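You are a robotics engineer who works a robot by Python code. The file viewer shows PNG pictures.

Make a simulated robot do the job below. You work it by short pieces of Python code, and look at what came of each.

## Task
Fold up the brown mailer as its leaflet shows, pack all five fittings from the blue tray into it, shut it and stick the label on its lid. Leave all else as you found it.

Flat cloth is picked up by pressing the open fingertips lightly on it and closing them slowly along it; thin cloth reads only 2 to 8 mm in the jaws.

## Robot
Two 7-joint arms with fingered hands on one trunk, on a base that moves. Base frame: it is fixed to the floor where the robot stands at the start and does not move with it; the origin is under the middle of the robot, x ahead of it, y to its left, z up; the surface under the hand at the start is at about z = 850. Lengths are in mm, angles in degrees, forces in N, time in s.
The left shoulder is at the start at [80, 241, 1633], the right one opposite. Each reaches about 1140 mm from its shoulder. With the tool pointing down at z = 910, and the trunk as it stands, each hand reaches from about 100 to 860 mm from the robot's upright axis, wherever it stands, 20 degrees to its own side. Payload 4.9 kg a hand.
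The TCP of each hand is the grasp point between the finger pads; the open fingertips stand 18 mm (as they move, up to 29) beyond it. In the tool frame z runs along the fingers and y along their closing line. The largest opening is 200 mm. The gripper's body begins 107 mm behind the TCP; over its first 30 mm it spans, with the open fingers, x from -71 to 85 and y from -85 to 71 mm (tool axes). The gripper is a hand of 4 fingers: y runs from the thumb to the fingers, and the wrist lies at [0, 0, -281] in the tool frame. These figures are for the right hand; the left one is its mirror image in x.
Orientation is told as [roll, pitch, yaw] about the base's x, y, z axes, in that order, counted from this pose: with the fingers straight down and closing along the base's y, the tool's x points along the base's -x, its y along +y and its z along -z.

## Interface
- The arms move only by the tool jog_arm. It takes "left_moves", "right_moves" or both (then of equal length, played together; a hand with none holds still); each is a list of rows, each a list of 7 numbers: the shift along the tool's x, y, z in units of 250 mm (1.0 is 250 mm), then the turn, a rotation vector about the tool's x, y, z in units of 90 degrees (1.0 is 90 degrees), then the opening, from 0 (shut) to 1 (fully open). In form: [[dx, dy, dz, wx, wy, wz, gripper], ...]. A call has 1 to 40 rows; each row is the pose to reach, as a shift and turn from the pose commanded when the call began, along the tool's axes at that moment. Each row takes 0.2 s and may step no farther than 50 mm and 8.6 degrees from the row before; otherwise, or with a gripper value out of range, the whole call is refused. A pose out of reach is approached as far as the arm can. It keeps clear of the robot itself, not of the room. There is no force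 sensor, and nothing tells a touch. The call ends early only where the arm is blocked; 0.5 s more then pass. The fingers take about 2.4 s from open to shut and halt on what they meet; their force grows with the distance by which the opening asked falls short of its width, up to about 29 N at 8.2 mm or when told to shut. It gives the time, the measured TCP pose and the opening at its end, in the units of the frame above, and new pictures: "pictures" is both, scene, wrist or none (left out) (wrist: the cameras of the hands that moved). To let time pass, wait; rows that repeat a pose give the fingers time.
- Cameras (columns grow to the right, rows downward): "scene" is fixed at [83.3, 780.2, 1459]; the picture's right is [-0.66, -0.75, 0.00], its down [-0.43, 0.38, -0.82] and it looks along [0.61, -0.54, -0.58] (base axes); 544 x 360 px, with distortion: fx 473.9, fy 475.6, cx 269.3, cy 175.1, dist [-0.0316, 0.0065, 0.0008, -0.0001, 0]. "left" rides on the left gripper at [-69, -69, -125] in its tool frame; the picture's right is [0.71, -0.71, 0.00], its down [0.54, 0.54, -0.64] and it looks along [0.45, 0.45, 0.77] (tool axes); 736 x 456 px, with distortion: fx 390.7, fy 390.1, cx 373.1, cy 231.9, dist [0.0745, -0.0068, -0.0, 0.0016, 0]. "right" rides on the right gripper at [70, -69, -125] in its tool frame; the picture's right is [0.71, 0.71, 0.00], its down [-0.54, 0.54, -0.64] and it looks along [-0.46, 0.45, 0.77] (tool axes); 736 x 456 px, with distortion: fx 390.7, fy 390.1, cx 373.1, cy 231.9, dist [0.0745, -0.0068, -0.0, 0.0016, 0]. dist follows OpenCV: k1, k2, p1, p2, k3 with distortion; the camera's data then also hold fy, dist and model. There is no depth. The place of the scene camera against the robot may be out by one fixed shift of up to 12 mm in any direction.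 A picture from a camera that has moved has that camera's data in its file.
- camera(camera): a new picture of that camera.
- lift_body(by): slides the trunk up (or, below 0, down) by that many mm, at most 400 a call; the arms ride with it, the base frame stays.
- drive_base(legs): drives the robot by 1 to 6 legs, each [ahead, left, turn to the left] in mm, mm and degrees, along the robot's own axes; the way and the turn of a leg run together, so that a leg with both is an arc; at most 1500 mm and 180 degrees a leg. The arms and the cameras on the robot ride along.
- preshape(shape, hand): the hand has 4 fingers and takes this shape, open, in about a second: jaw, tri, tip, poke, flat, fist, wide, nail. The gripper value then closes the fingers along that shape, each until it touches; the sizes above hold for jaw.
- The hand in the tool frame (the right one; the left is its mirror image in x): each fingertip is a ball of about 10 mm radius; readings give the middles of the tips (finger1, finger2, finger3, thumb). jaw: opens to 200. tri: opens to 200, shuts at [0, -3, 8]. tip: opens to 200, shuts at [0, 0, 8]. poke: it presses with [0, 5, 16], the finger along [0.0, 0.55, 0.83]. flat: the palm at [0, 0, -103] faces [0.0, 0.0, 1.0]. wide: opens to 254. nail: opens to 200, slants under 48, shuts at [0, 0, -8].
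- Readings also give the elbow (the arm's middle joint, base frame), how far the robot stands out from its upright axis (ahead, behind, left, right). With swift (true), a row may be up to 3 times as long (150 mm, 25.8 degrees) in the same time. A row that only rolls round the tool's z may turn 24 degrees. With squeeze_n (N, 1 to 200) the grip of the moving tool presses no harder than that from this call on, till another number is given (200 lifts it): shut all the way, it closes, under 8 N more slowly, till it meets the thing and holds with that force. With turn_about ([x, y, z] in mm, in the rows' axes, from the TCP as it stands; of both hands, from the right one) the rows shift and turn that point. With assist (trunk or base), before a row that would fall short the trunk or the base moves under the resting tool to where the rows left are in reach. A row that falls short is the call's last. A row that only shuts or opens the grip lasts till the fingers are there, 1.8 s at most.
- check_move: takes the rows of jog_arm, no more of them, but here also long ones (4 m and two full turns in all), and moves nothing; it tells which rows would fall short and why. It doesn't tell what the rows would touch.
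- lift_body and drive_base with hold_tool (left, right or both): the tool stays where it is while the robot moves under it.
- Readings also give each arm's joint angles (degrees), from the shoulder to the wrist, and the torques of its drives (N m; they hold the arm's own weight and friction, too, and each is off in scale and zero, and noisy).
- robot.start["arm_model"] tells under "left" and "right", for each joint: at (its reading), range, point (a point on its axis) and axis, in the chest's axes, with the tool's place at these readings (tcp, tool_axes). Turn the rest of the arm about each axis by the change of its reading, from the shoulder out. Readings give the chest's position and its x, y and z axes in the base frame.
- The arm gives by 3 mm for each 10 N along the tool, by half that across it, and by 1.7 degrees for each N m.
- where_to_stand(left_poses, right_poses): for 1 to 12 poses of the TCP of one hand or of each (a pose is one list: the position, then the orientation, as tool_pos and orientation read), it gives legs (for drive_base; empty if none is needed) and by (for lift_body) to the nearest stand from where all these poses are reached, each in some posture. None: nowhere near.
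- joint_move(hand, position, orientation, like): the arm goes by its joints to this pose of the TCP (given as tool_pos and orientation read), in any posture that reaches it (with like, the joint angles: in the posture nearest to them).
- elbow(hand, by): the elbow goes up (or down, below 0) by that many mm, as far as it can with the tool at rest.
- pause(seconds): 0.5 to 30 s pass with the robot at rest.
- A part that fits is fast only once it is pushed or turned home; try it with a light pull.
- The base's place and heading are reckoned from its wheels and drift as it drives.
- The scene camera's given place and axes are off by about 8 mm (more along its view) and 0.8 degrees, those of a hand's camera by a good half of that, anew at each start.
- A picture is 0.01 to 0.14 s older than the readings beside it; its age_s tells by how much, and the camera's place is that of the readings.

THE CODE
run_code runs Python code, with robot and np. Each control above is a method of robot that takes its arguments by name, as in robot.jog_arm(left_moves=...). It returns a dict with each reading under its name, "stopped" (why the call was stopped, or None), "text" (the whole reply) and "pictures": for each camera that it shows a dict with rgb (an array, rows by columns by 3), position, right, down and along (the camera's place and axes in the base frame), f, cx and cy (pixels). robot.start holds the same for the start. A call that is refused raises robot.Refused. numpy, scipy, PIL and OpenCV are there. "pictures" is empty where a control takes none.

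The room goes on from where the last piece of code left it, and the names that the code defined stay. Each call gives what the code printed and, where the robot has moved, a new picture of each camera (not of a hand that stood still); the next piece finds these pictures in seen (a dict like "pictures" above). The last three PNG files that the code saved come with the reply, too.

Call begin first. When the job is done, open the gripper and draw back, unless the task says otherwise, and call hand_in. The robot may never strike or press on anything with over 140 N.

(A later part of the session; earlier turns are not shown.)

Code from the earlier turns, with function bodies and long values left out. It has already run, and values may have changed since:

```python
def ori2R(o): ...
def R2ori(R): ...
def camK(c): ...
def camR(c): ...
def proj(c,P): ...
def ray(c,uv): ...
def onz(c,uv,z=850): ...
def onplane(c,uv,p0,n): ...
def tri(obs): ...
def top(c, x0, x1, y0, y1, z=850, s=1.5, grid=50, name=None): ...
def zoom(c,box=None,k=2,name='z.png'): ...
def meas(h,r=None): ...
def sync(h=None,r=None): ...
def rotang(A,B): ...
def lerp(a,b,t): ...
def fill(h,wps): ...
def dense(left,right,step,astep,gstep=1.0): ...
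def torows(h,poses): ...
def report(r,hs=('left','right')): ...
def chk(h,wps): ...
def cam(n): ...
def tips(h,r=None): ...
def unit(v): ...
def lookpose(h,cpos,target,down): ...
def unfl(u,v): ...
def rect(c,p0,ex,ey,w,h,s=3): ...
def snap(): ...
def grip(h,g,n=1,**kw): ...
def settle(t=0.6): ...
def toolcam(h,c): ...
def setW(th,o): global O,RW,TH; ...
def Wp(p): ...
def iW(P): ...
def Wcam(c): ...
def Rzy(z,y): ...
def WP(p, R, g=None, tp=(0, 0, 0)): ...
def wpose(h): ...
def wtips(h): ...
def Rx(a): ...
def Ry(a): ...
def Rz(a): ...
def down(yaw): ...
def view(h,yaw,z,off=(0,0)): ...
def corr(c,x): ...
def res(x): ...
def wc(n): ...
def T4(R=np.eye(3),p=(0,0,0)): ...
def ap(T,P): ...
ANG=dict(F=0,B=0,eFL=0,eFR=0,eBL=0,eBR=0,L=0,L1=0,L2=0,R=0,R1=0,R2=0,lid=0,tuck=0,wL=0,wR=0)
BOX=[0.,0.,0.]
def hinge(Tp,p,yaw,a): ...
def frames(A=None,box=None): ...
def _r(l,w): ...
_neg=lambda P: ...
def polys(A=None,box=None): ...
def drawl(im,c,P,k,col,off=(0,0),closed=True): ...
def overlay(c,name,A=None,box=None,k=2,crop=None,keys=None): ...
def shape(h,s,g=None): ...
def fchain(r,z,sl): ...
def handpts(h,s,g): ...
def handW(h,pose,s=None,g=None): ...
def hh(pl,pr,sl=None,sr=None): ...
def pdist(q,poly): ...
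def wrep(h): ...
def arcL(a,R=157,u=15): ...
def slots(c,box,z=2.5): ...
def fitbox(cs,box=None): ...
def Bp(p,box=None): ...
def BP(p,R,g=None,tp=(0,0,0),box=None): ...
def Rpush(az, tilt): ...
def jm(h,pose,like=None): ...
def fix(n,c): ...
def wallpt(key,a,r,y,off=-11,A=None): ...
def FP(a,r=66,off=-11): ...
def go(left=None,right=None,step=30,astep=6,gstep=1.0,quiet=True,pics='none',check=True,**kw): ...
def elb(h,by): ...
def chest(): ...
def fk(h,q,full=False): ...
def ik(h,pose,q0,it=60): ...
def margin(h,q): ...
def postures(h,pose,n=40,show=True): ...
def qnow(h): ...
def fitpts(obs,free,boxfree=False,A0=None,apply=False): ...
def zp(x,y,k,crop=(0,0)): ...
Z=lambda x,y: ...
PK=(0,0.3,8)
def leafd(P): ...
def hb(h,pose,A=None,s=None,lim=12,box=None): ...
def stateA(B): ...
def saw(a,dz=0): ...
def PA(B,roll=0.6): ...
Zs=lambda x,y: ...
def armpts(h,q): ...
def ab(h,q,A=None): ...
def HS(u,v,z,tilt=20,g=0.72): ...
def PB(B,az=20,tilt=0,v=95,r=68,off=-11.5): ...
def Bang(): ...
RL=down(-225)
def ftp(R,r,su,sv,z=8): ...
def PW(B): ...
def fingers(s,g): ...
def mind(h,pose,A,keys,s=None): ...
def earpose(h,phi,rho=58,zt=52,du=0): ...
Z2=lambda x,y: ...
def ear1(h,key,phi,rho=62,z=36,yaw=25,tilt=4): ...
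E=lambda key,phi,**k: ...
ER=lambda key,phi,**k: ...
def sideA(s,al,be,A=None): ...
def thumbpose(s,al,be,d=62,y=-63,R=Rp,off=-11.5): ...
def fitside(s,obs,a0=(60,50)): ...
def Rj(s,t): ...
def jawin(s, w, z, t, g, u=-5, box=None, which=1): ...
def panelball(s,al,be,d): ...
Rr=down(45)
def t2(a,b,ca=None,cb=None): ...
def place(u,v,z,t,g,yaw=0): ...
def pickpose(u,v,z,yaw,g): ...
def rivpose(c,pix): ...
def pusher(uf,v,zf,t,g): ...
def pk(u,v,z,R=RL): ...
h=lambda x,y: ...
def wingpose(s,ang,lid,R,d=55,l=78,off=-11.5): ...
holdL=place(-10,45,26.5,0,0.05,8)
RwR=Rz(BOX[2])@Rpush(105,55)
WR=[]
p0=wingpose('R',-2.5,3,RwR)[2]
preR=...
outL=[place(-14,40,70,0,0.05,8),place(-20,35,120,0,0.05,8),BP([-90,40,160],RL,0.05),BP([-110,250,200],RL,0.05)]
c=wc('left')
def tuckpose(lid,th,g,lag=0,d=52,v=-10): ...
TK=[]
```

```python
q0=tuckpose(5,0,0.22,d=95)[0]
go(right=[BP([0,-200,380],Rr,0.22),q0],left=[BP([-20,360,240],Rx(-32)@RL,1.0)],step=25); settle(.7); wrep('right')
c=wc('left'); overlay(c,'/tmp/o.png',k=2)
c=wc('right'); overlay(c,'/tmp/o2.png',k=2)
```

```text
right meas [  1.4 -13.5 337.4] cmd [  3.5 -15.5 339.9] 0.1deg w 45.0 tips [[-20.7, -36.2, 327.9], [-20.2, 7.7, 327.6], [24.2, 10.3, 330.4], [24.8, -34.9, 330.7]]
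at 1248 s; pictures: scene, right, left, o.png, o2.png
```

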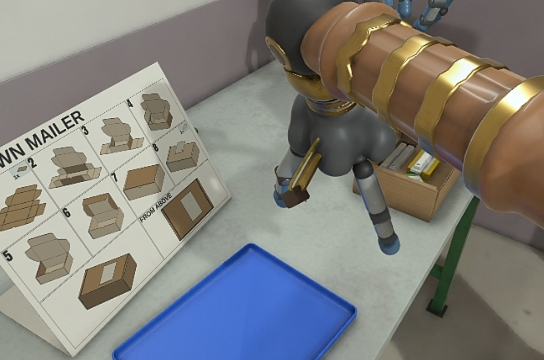

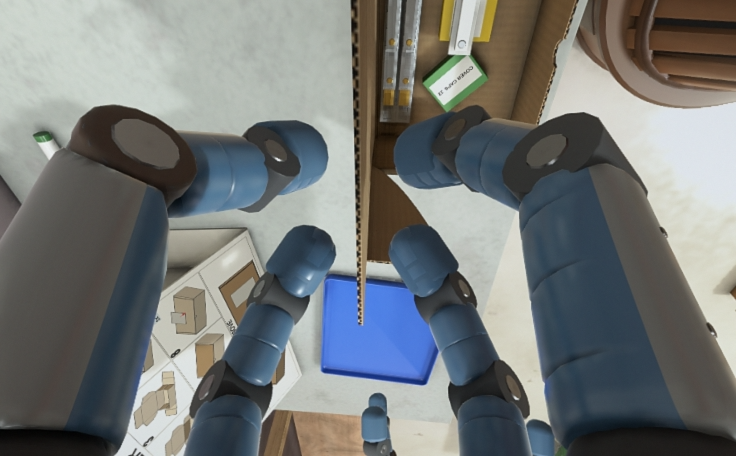

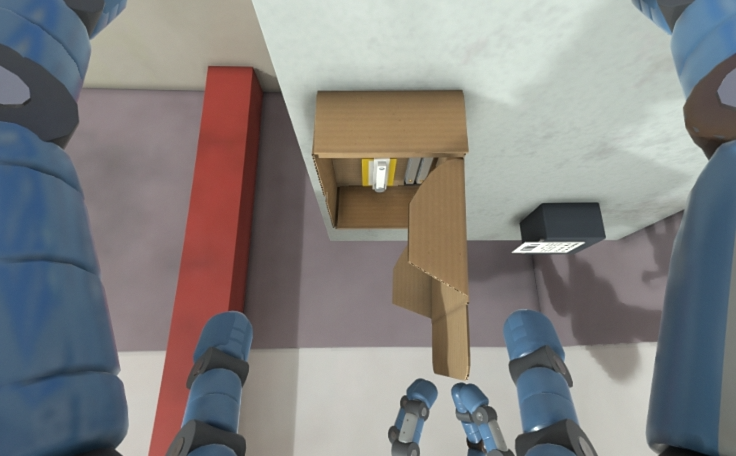

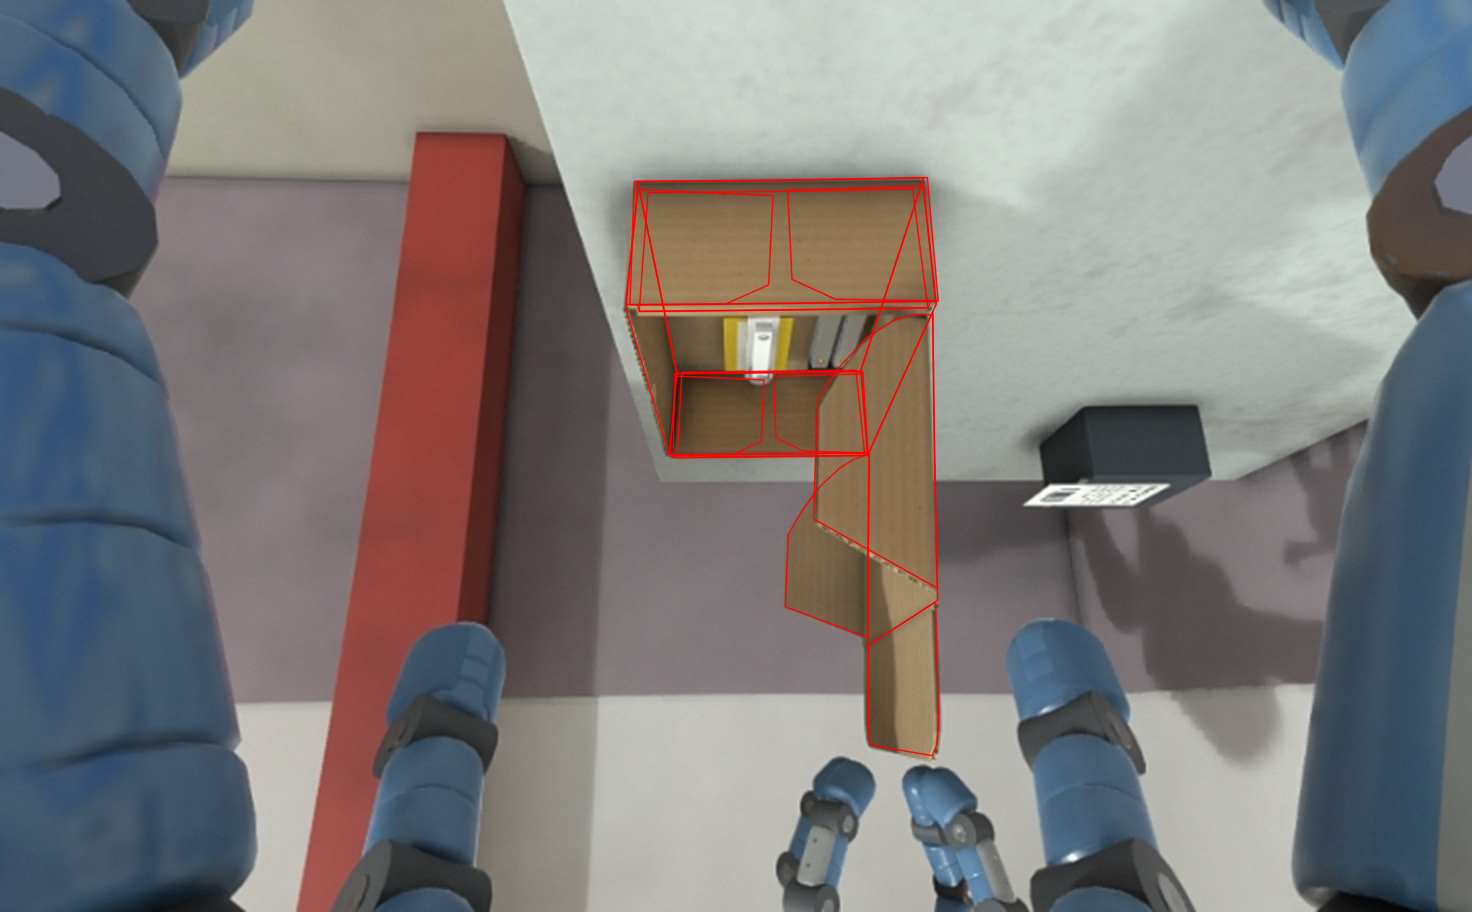

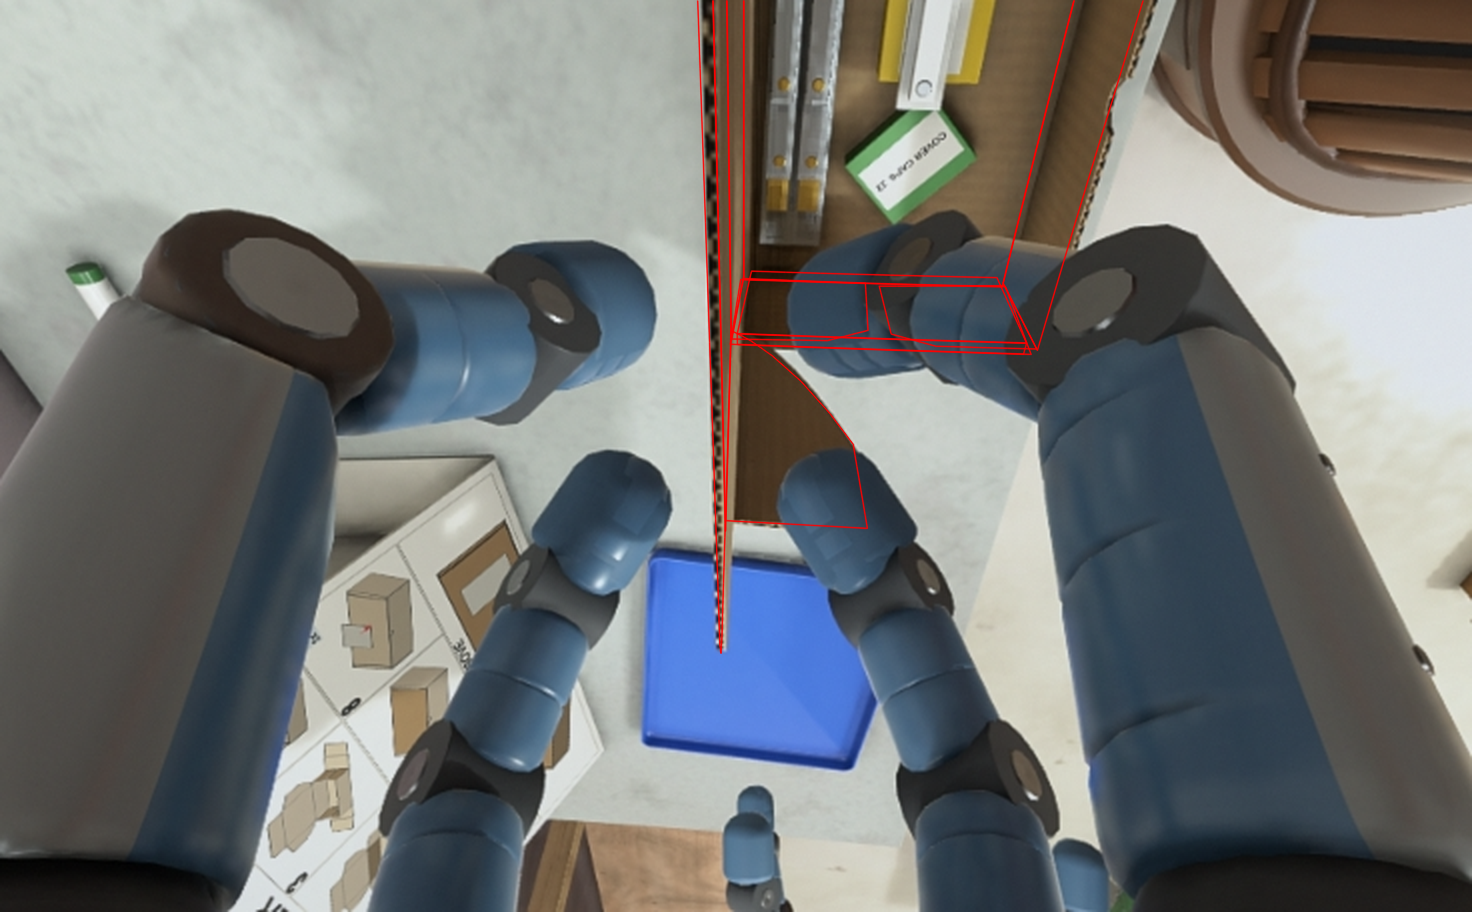

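```python
go(right=[tuckpose(5,0,0.22,d=54)[0]],step=10); settle(.5)
go(right=[(None,None,g) for g in (0.15,0.08,0.0,0.0)],squeeze_n=15); settle(.8); wrep('right')
TK=[tuckpose(l,t,0.0,lag,d=54)[0] for l,t,lag in [(9,10,-3),(10,22,-3),(9,35,0),(8,50,0),(7,65,0),(6,80,3),(5,95,8),(5,106,14)]]
go(right=TK[:4],step=6,astep=3); settle(.5); wrep('right')
c=wc('left'); overlay(c,'/tmp/o.png',dict(ANG,lid=8,tuck=50),k=2)
```

```text
right meas [  7.1 -15.2 295.6] cmd [  6.3 -15.5 299. ] 0.2deg w 7.1 tips [[-1.3, -23.7, 287.5], [-1.7, -7.9, 287.5], [14.7, -7.0, 287.7], [15.4, -23.1, 289.2]]
right meas [-49.4 -17.1 272.5] cmd [-48.1 -16.7 271. ] 0.4deg w 8.5 tips [[-48.6, -25.7, 262.6], [-49.4, -10.0, 261.9], [-38.5, -9.7, 275.8], [-39.1, -25.5, 276.2]]
at 1258 s; pictures: scene, right, o.png
```

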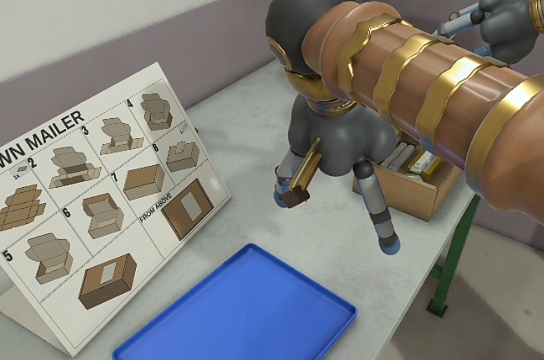

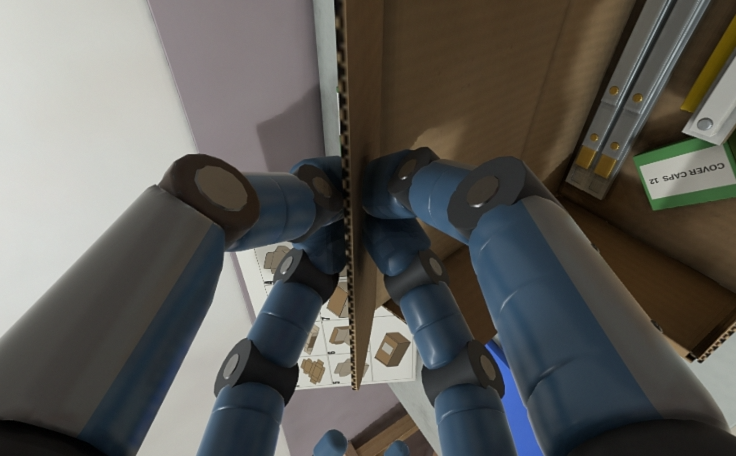

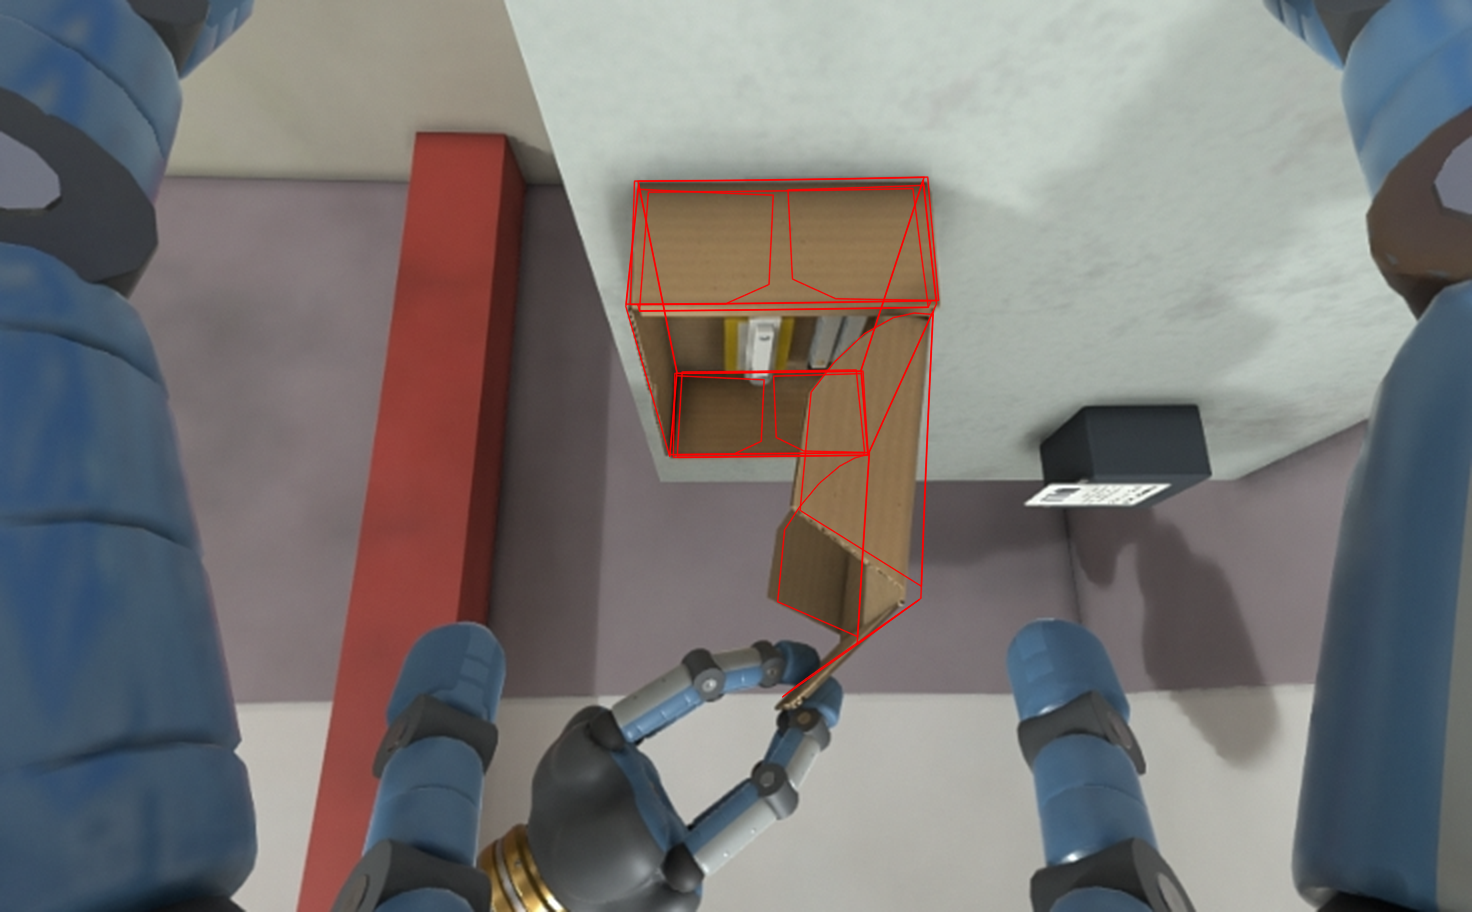

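```python
TK=[tuckpose(l,t,0.0,lag,d=48)[0] for l,t,lag in [(9,52,0),(8,65,0),(7,80,3),(6,95,8),(6,104,14)]]
go(right=TK,step=6,astep=3); settle(.5); wrep('right')
c=wc('left'); overlay(c,'/tmp/o.png',dict(ANG,lid=6,tuck=104),k=2)
```

```text
right meas [-47.3 -17.5 224.5] cmd [-43.6 -16.6 222.7] 0.7deg w 8.5 tips [[-39.3, -25.9, 216.9], [-39.5, -9.9, 216.1], [-41.0, -10.2, 234.0], [-41.6, -26.0, 233.7]]
at 1262 s; pictures: scene, right, o.png
```

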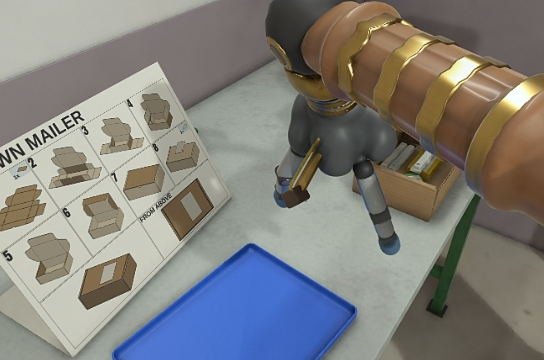

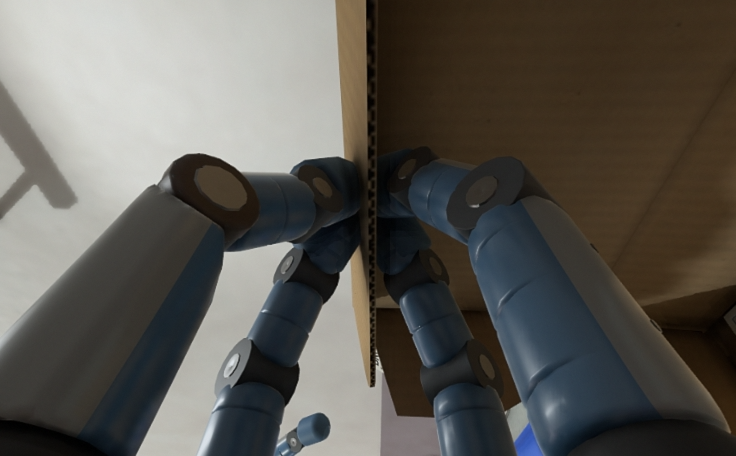

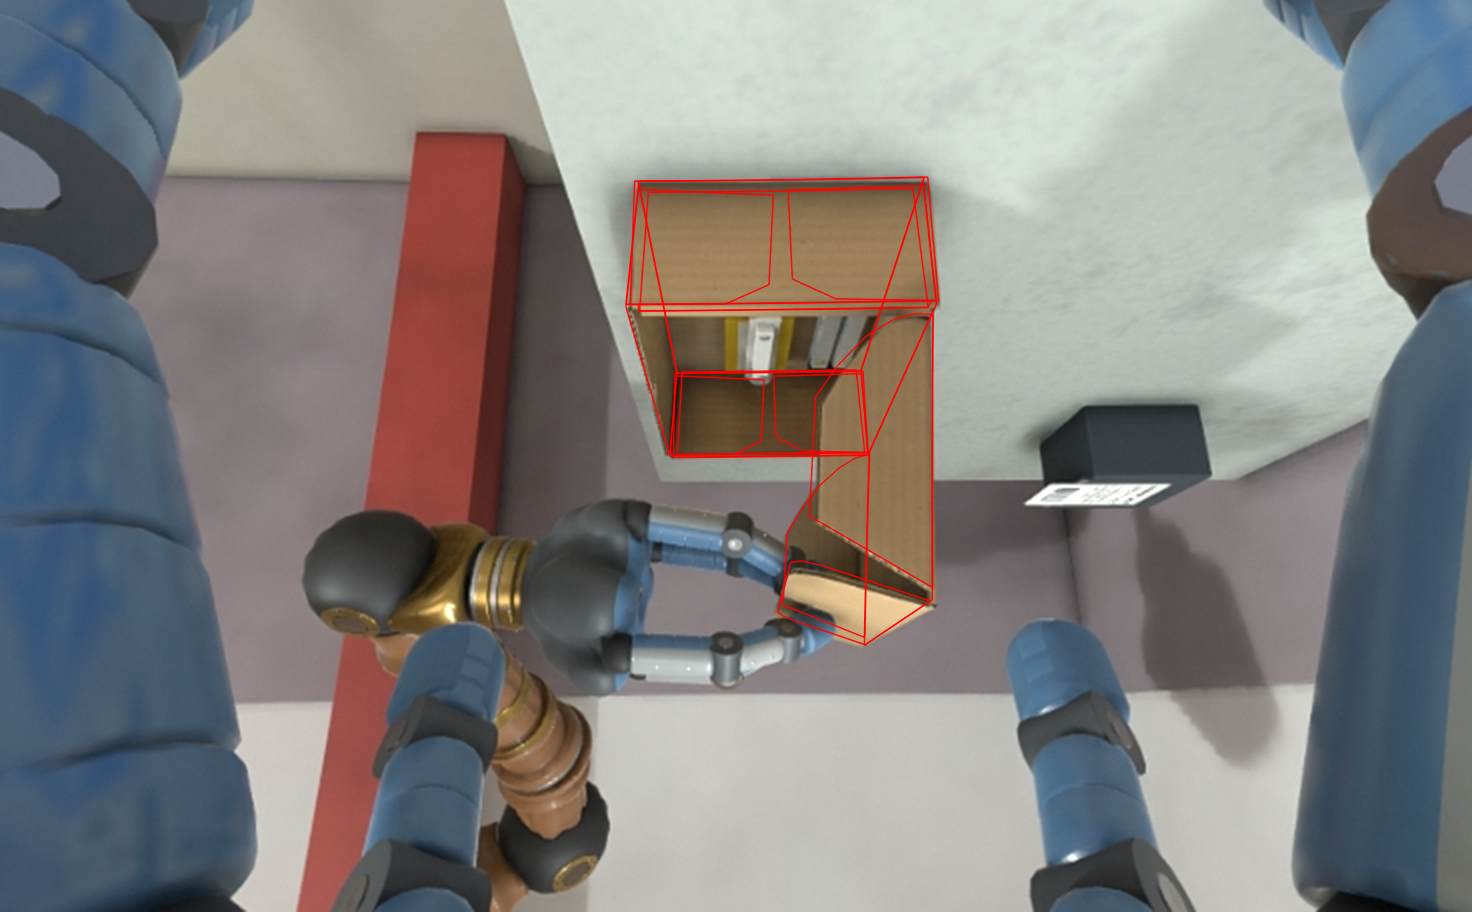

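```python
go(right=[tuckpose(6,90,0.0,8,d=50)[0],tuckpose(6,79,0.0,3,d=50)[0]],step=6,astep=3)
go(right=[(None,None,g) for g in (0.1,0.2,0.3,0.3)],squeeze_n=200); settle(.5)
go(right=[tuckpose(6,79,0.3,3,d=115)[0]],step=15); settle(.5)
c=wc('left'); overlay(c,'/tmp/o.png',dict(ANG,lid=6,tuck=75),k=2)
```

```text
at 1269 s; pictures: scene, right, o.png
```

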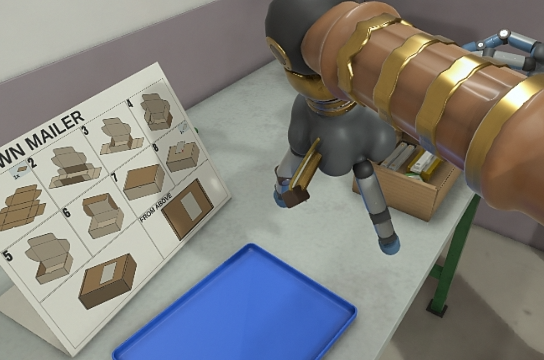

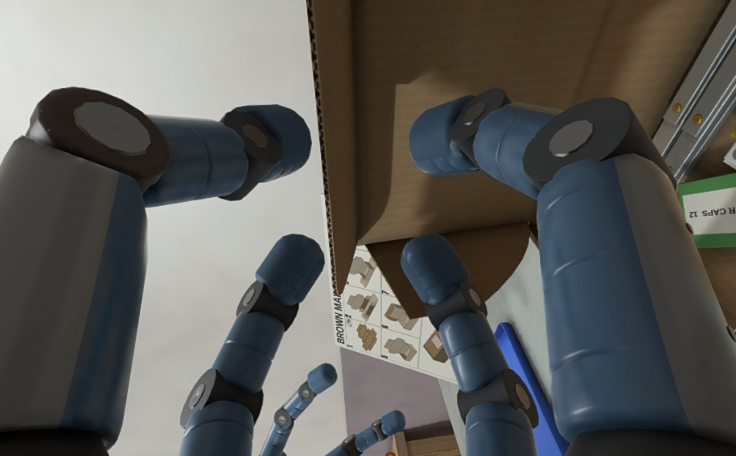

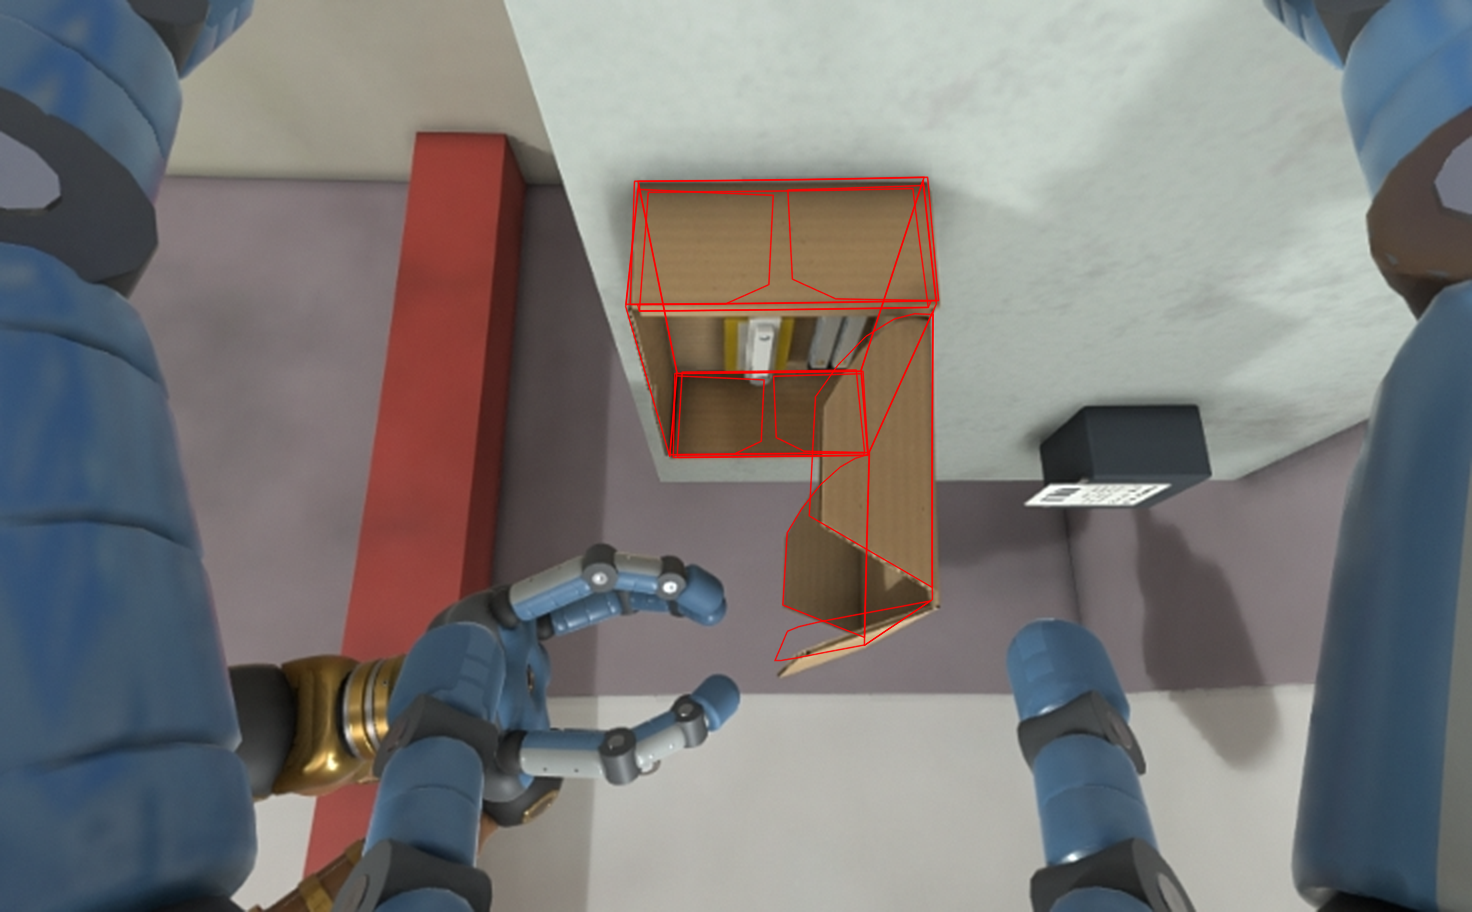

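```python
ANG.update(lid=5,tuck=68)
RqR=Rz(BOX[2])@Rpush(90,58); RqL=Rz(BOX[2])@Rpush(-90,58)
def both(ang,lid,d=48,l=113):
    ql,A,pl=wingpose('L',ang,lid,RqL,d,l); qr,A2,pr=wingpose('R',ang,lid,RqR,d,l); A['wR']=ang
    return ql,qr,A,pl,pr
for a,l in [(55,5),(66,5),(99,5),(99,25),(99,50),(99,58)]:
    ql,qr,A,pl,pr=both(a,l); print(a,l,pl.round(0),pr.round(0),hb('left',ql,A,'poke'),hb('right',qr,A,'poke'))
pl,pr=both(66,5)[3:]
go(right=[BP([-130,-120,270],Ry(-60)@Rr,0.3),BP([-60,-290,250],Ry(-10)@Rr,0.3)],step=25)
shape('right','poke',1.0); shape('left','poke',1.0)
aL=[WP(pl+[-5,90,20],RqL,1.0,PK),WP(pl+[0,18,0],RqL,1.0,PK)]; aR=[WP(pr+[-5,-90,20],RqR,1.0,PK),WP(pr+[0,-18,0],RqR,1.0,PK)]
go(left=aL,right=aR,step=25); settle(.5); wrep('left'); wrep('right')
c=wc('left'); overlay(c,'/tmp/o.png',k=2)
c=wc('right'); overlay(c,'/tmp/o2.png',k=2)
```

```text
55 5 [-23. 148. 191.] [ -16. -160.  191.] ['wL:f4.2 0'] ['wR:f4.2 0']
66 5 [-29. 141. 190.] [ -22. -154.  190.] ['wL:f4.2 0'] ['wR:f4.2 0']
99 5 [-38. 115. 190.] [ -33. -128.  190.] ['tuck:f2.1 5', 'wL:f4.2 0'] ['tuck:f2.1 5', 'wR:f4.2 0']
99 25 [-72. 114. 164.] [ -67. -129.  164.] ['tuck:f2.2 7', 'wL:f4.2 0'] ['tuck:f2.2 7', 'wR:f4.2 0']
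99 50 [-99. 114. 117.] [ -93. -129.  117.] ['lid:f2.1 0', 'tuck:f2.1 3', 'wL:f2.2 3', 'wL:f4.2 0'] ['lid:f2.1 0', 'tuck:f2.1 3', 'wR:f2.2 3', 'wR:f4.2 0']
99 58 [-103.  113.  101.] [ -97. -129.  101.] ['eFL:f4.2 10', 'L:f4.2 9', 'L1:f4.2 9', 'L2:f4.2 9', 'lid:f2.2 4', 'tuck:f2.1 8', 'wL:f2.2 4', 'wL:f4.2 0'] ['eFR:f4.2 10', 'R:f4.2 9', 'R1:f4.2 9', 'R2:f4.2 9', 'lid:f2.2 4', 'tuck:f2.1 8', 'wR:f2.2 4', 'wR:f4.2 0']
CHECK rows 0 15 15 right hand would fall short: row 6, 7, 8, 9, 10, 11, 12 (row 6: joint 4 at its end (1 is at the shoulder); short by 22.0 mm and 3.0 degrees; another posture of the arm reaches the last pose; with assist the robot looks for a place from which the rows are in reach)
right fingertips at the last pose, as now bent (base frame): [[491.0, -336.0, 1085.0], [479.0, -281.0, 1085.0], [532.0, -268.0, 1095.0], [546.0, -323.0, 1095.0]]
Traceback (most recent call last):
  File "code165", line 9, in <module>
    go(right=[BP([-130,-120,270],Ry(-60)@Rr,0.3),BP([-60,-290,250],Ry(-10)@Rr,0.3)],step=25)
    ~~^^^^^^^^^^^^^^^^^^^^^^^^^^^^^^^^^^^^^^^^^^^^^^^^^^^^^^^^^^^^^^^^^^^^^^^^^^^^^^^^^^^^^^
  File "code35", line 10, in go
    if 'fall short' in t: print('CHECK rows',i,j,n,t[:500]); raise RuntimeError('would fall short')
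                                                             ^^^^^^^^^^^^^^^^^^^^^^^^^^^^^^^^^^^^^^
RuntimeError: would fall short
at 1269 s; pictures: scene
```

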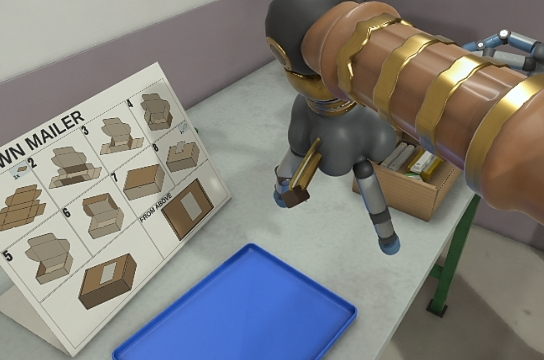

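```python
RqR=Rz(BOX[2])@Rpush(90,70); RqL=Rz(BOX[2])@Rpush(-90,70)
for a,l in [(66,5),(99,5),(99,25),(99,50),(99,56)]:
    ql,qr,A,pl,pr=both(a,l); print(a,l,hb('left',ql,A,'poke'),hb('right',qr,A,'poke'))
pl,pr=both(66,5)[3:]
aL=[WP(pl+[-15,110,10],RqL,1.0,PK),WP(pl+[0,18,0],RqL,1.0,PK)]; aR=[WP(pr+[-15,-110,10],RqR,1.0,PK),WP(pr+[0,-18,0],RqR,1.0,PK)]
way=[BP([-70,-60,200],Rz(15)@Ry(-75)@Rr,0.3),BP([-60,-200,190],Rz(45)@Ry(-65)@Rr,0.3),(aR[0][0],aR[0][1],0.3)]
for q in way: print(hb('right',q,None,'jaw'))
print(rotang(way[1][1],RqR))
seqR=[both(99,l)[1] for l in (5,25,50)]; seqL=[both(99,l)[0] for l in (5,25,50)]
print(chk('right',way+aR+seqR)['text'][:300]); print(chk('left',aL+seqL)['text'][:300])
```

```text
66 5 ['wL:f4.2 0'] ['wR:f4.2 0']
99 5 ['wL:f4.2 0'] ['wR:f4.2 0']
99 25 ['wL:f4.2 0'] ['wR:f4.2 0']
99 50 ['wL:f4.2 0'] ['wR:f4.2 0']
99 56 ['L:f4.2 11', 'L1:f4.2 11', 'wL:f4.2 0'] ['R:f4.2 11', 'R1:f4.2 11', 'wR:f4.2 0']
[]
[]
[]
124.37666632798407
every row is in reach
right fingertips at the last pose, as now bent (base frame): [[457.0, -142.0, 965.0], [492.0, -120.0, 1002.0], [534.0, -123.0, 965.0], [499.0, -146.0, 927.0]]
every row is in reach
right fingertips at the last pose, as now bent (base frame): [[457.0, -142.0, 965.0], [492.0, -120.0, 1002.0], [534.0, -123.0, 965.0], [499.0, -146.0, 927.0]]
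every row is in reach
left fingertips at the last pose, as now bent (base frame): [[333.0, 78.0, 969.0], [449.0, 67.0, 1072.0], [546.0, 129.0, 969.0], [431.0, 140.0, 866.0]]
every row is in reach
left fingertips at the last pose, as now bent (base frame): [[333.0, 78.0, 969.0], [449.0, 67.0, 1072.0], [546.0, 129.0, 969.0], [431.0, 140.0, 866.0]]
at 1269 s; pictures: scene
```

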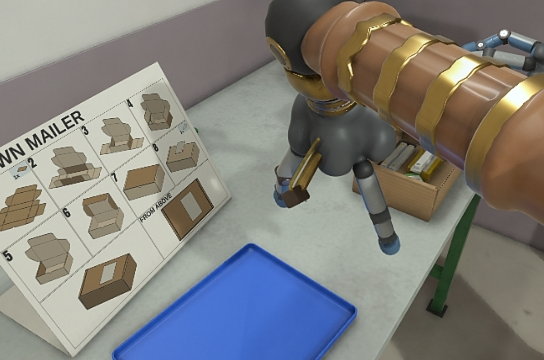

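```python
go(right=way,step=25)
shape('right','poke',1.0); shape('left','poke',1.0)
go(left=aL,right=aR,step=25); settle(.5); wrep('left'); wrep('right')
c=wc('left'); overlay(c,'/tmp/o.png',k=2)
c=wc('right'); overlay(c,'/tmp/o2.png',k=2)
```

```text
left meas [-27.4 165.5 196. ] cmd [-29.1 166.9 192.9] 0.3deg w 0.2 tips [[-62.2, 201.2, 209.3], [-27.3, 190.2, 241.0], [5.8, 202.1, 210.0], [-27.3, 157.8, 192.2]]
right meas [ -23.2 -179.9  190. ] cmd [ -22.1 -179.3  192.9] 0.2deg w 0.0 tips [[-56.3, -216.1, 202.8], [-22.6, -203.7, 235.5], [11.7, -215.8, 203.2], [-23.6, -172.5, 186.8]]
at 1286 s; pictures: scene, right, left, o.png, o2.png
```

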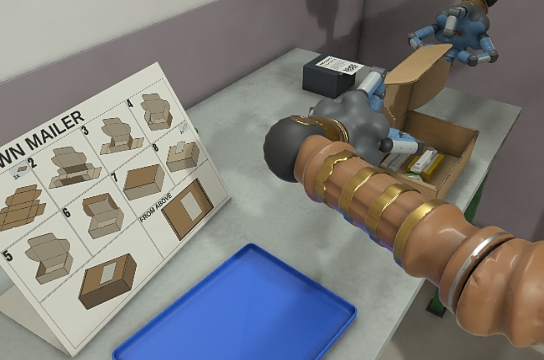

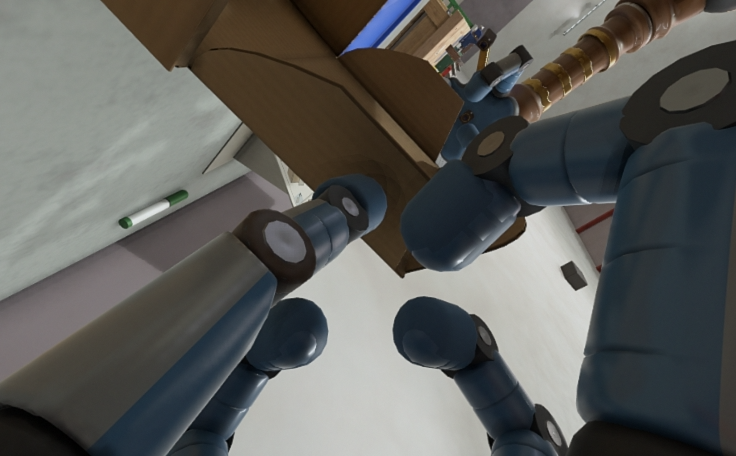

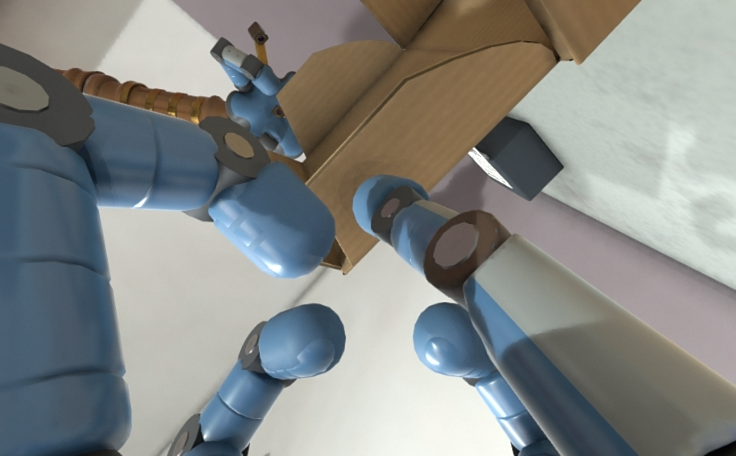

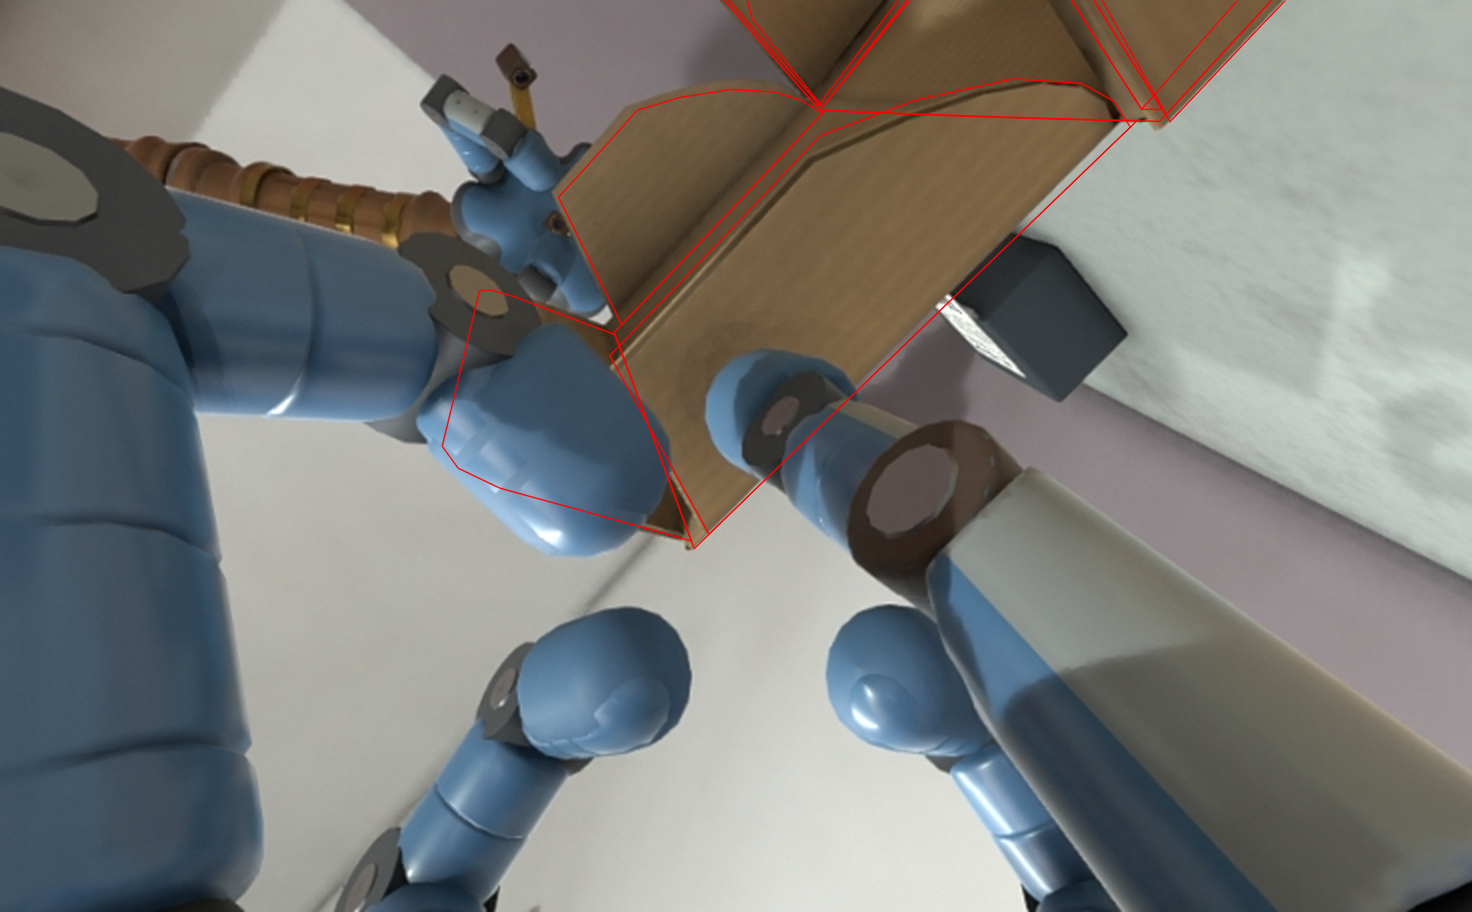

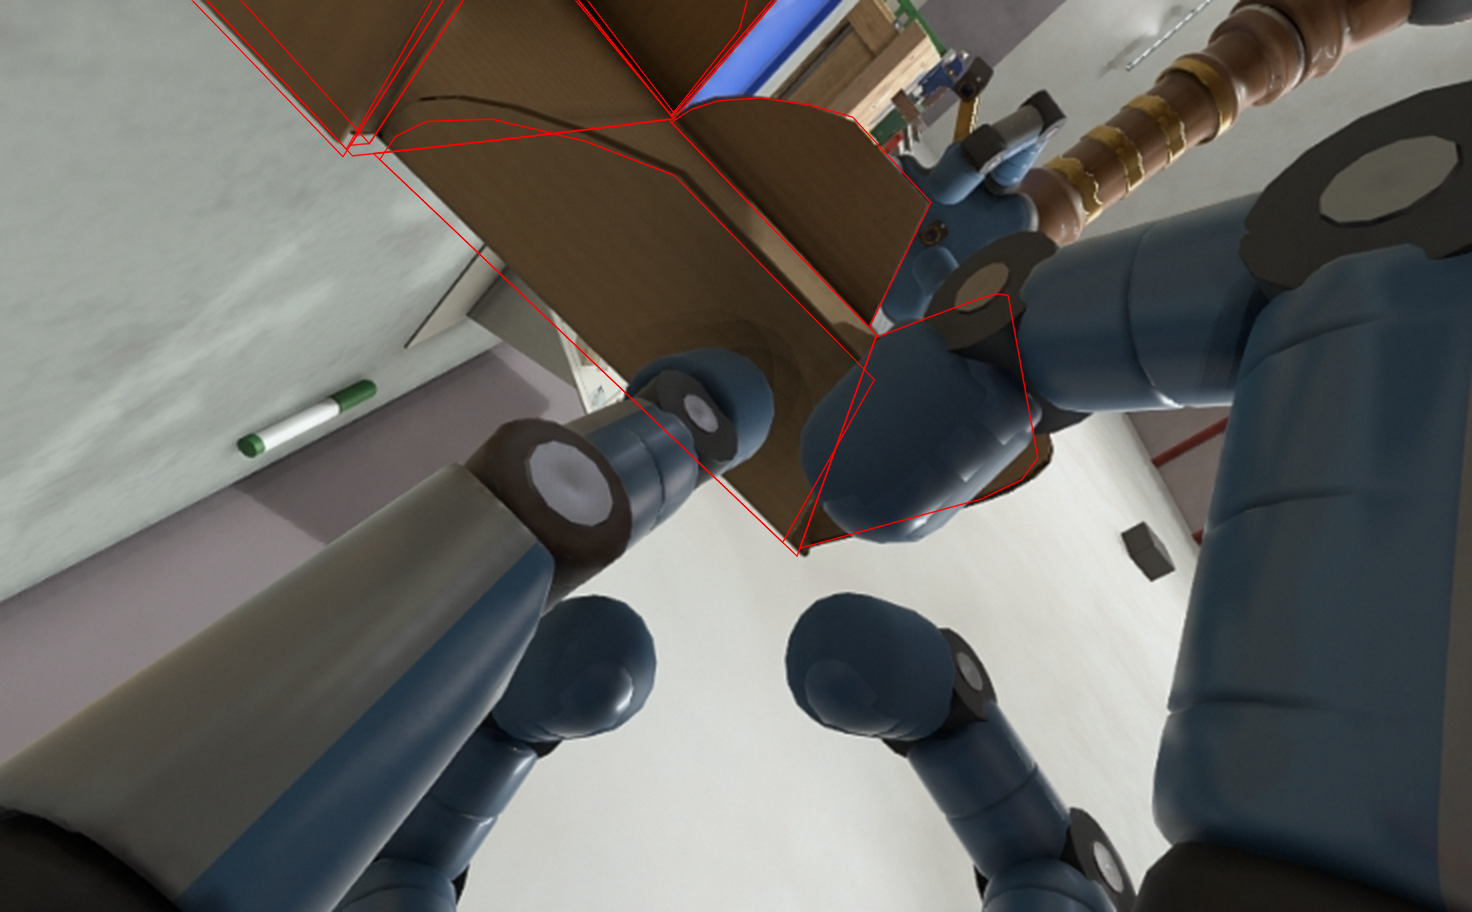

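```python
S=[both(a,l) for a,l in [(62,5),(75,5),(87,6),(99,7)]]
go(left=[s[0] for s in S],right=[s[1] for s in S],step=6); settle(.5)
S=[both(99,l) for l in (12,18,25)]
go(left=[s[0] for s in S],right=[s[1] for s in S],step=6); settle(.5); wrep('left'); wrep('right')
A=S[-1][2]
c=wc('left'); overlay(c,'/tmp/o.png',A,k=2)
c=wc('right'); overlay(c,'/tmp/o2.png',A,k=2)
```

```text
left meas [-72.3 119.5 167.2] cmd [-72.5 121.7 166.2] 0.3deg w 0.2 tips [[-107.1, 155.1, 180.5], [-72.3, 144.1, 212.2], [-39.1, 156.1, 181.2], [-72.6, 112.1, 164.9]]
right meas [ -67.5 -137.   164.5] cmd [ -66.6 -136.1  166.2] 0.2deg w 0.0 tips [[-100.6, -173.2, 177.3], [-66.9, -160.7, 210.0], [-32.6, -172.9, 177.7], [-67.2, -128.9, 161.7]]
at 1292 s; pictures: scene, right, left, o.png, o2.png
```

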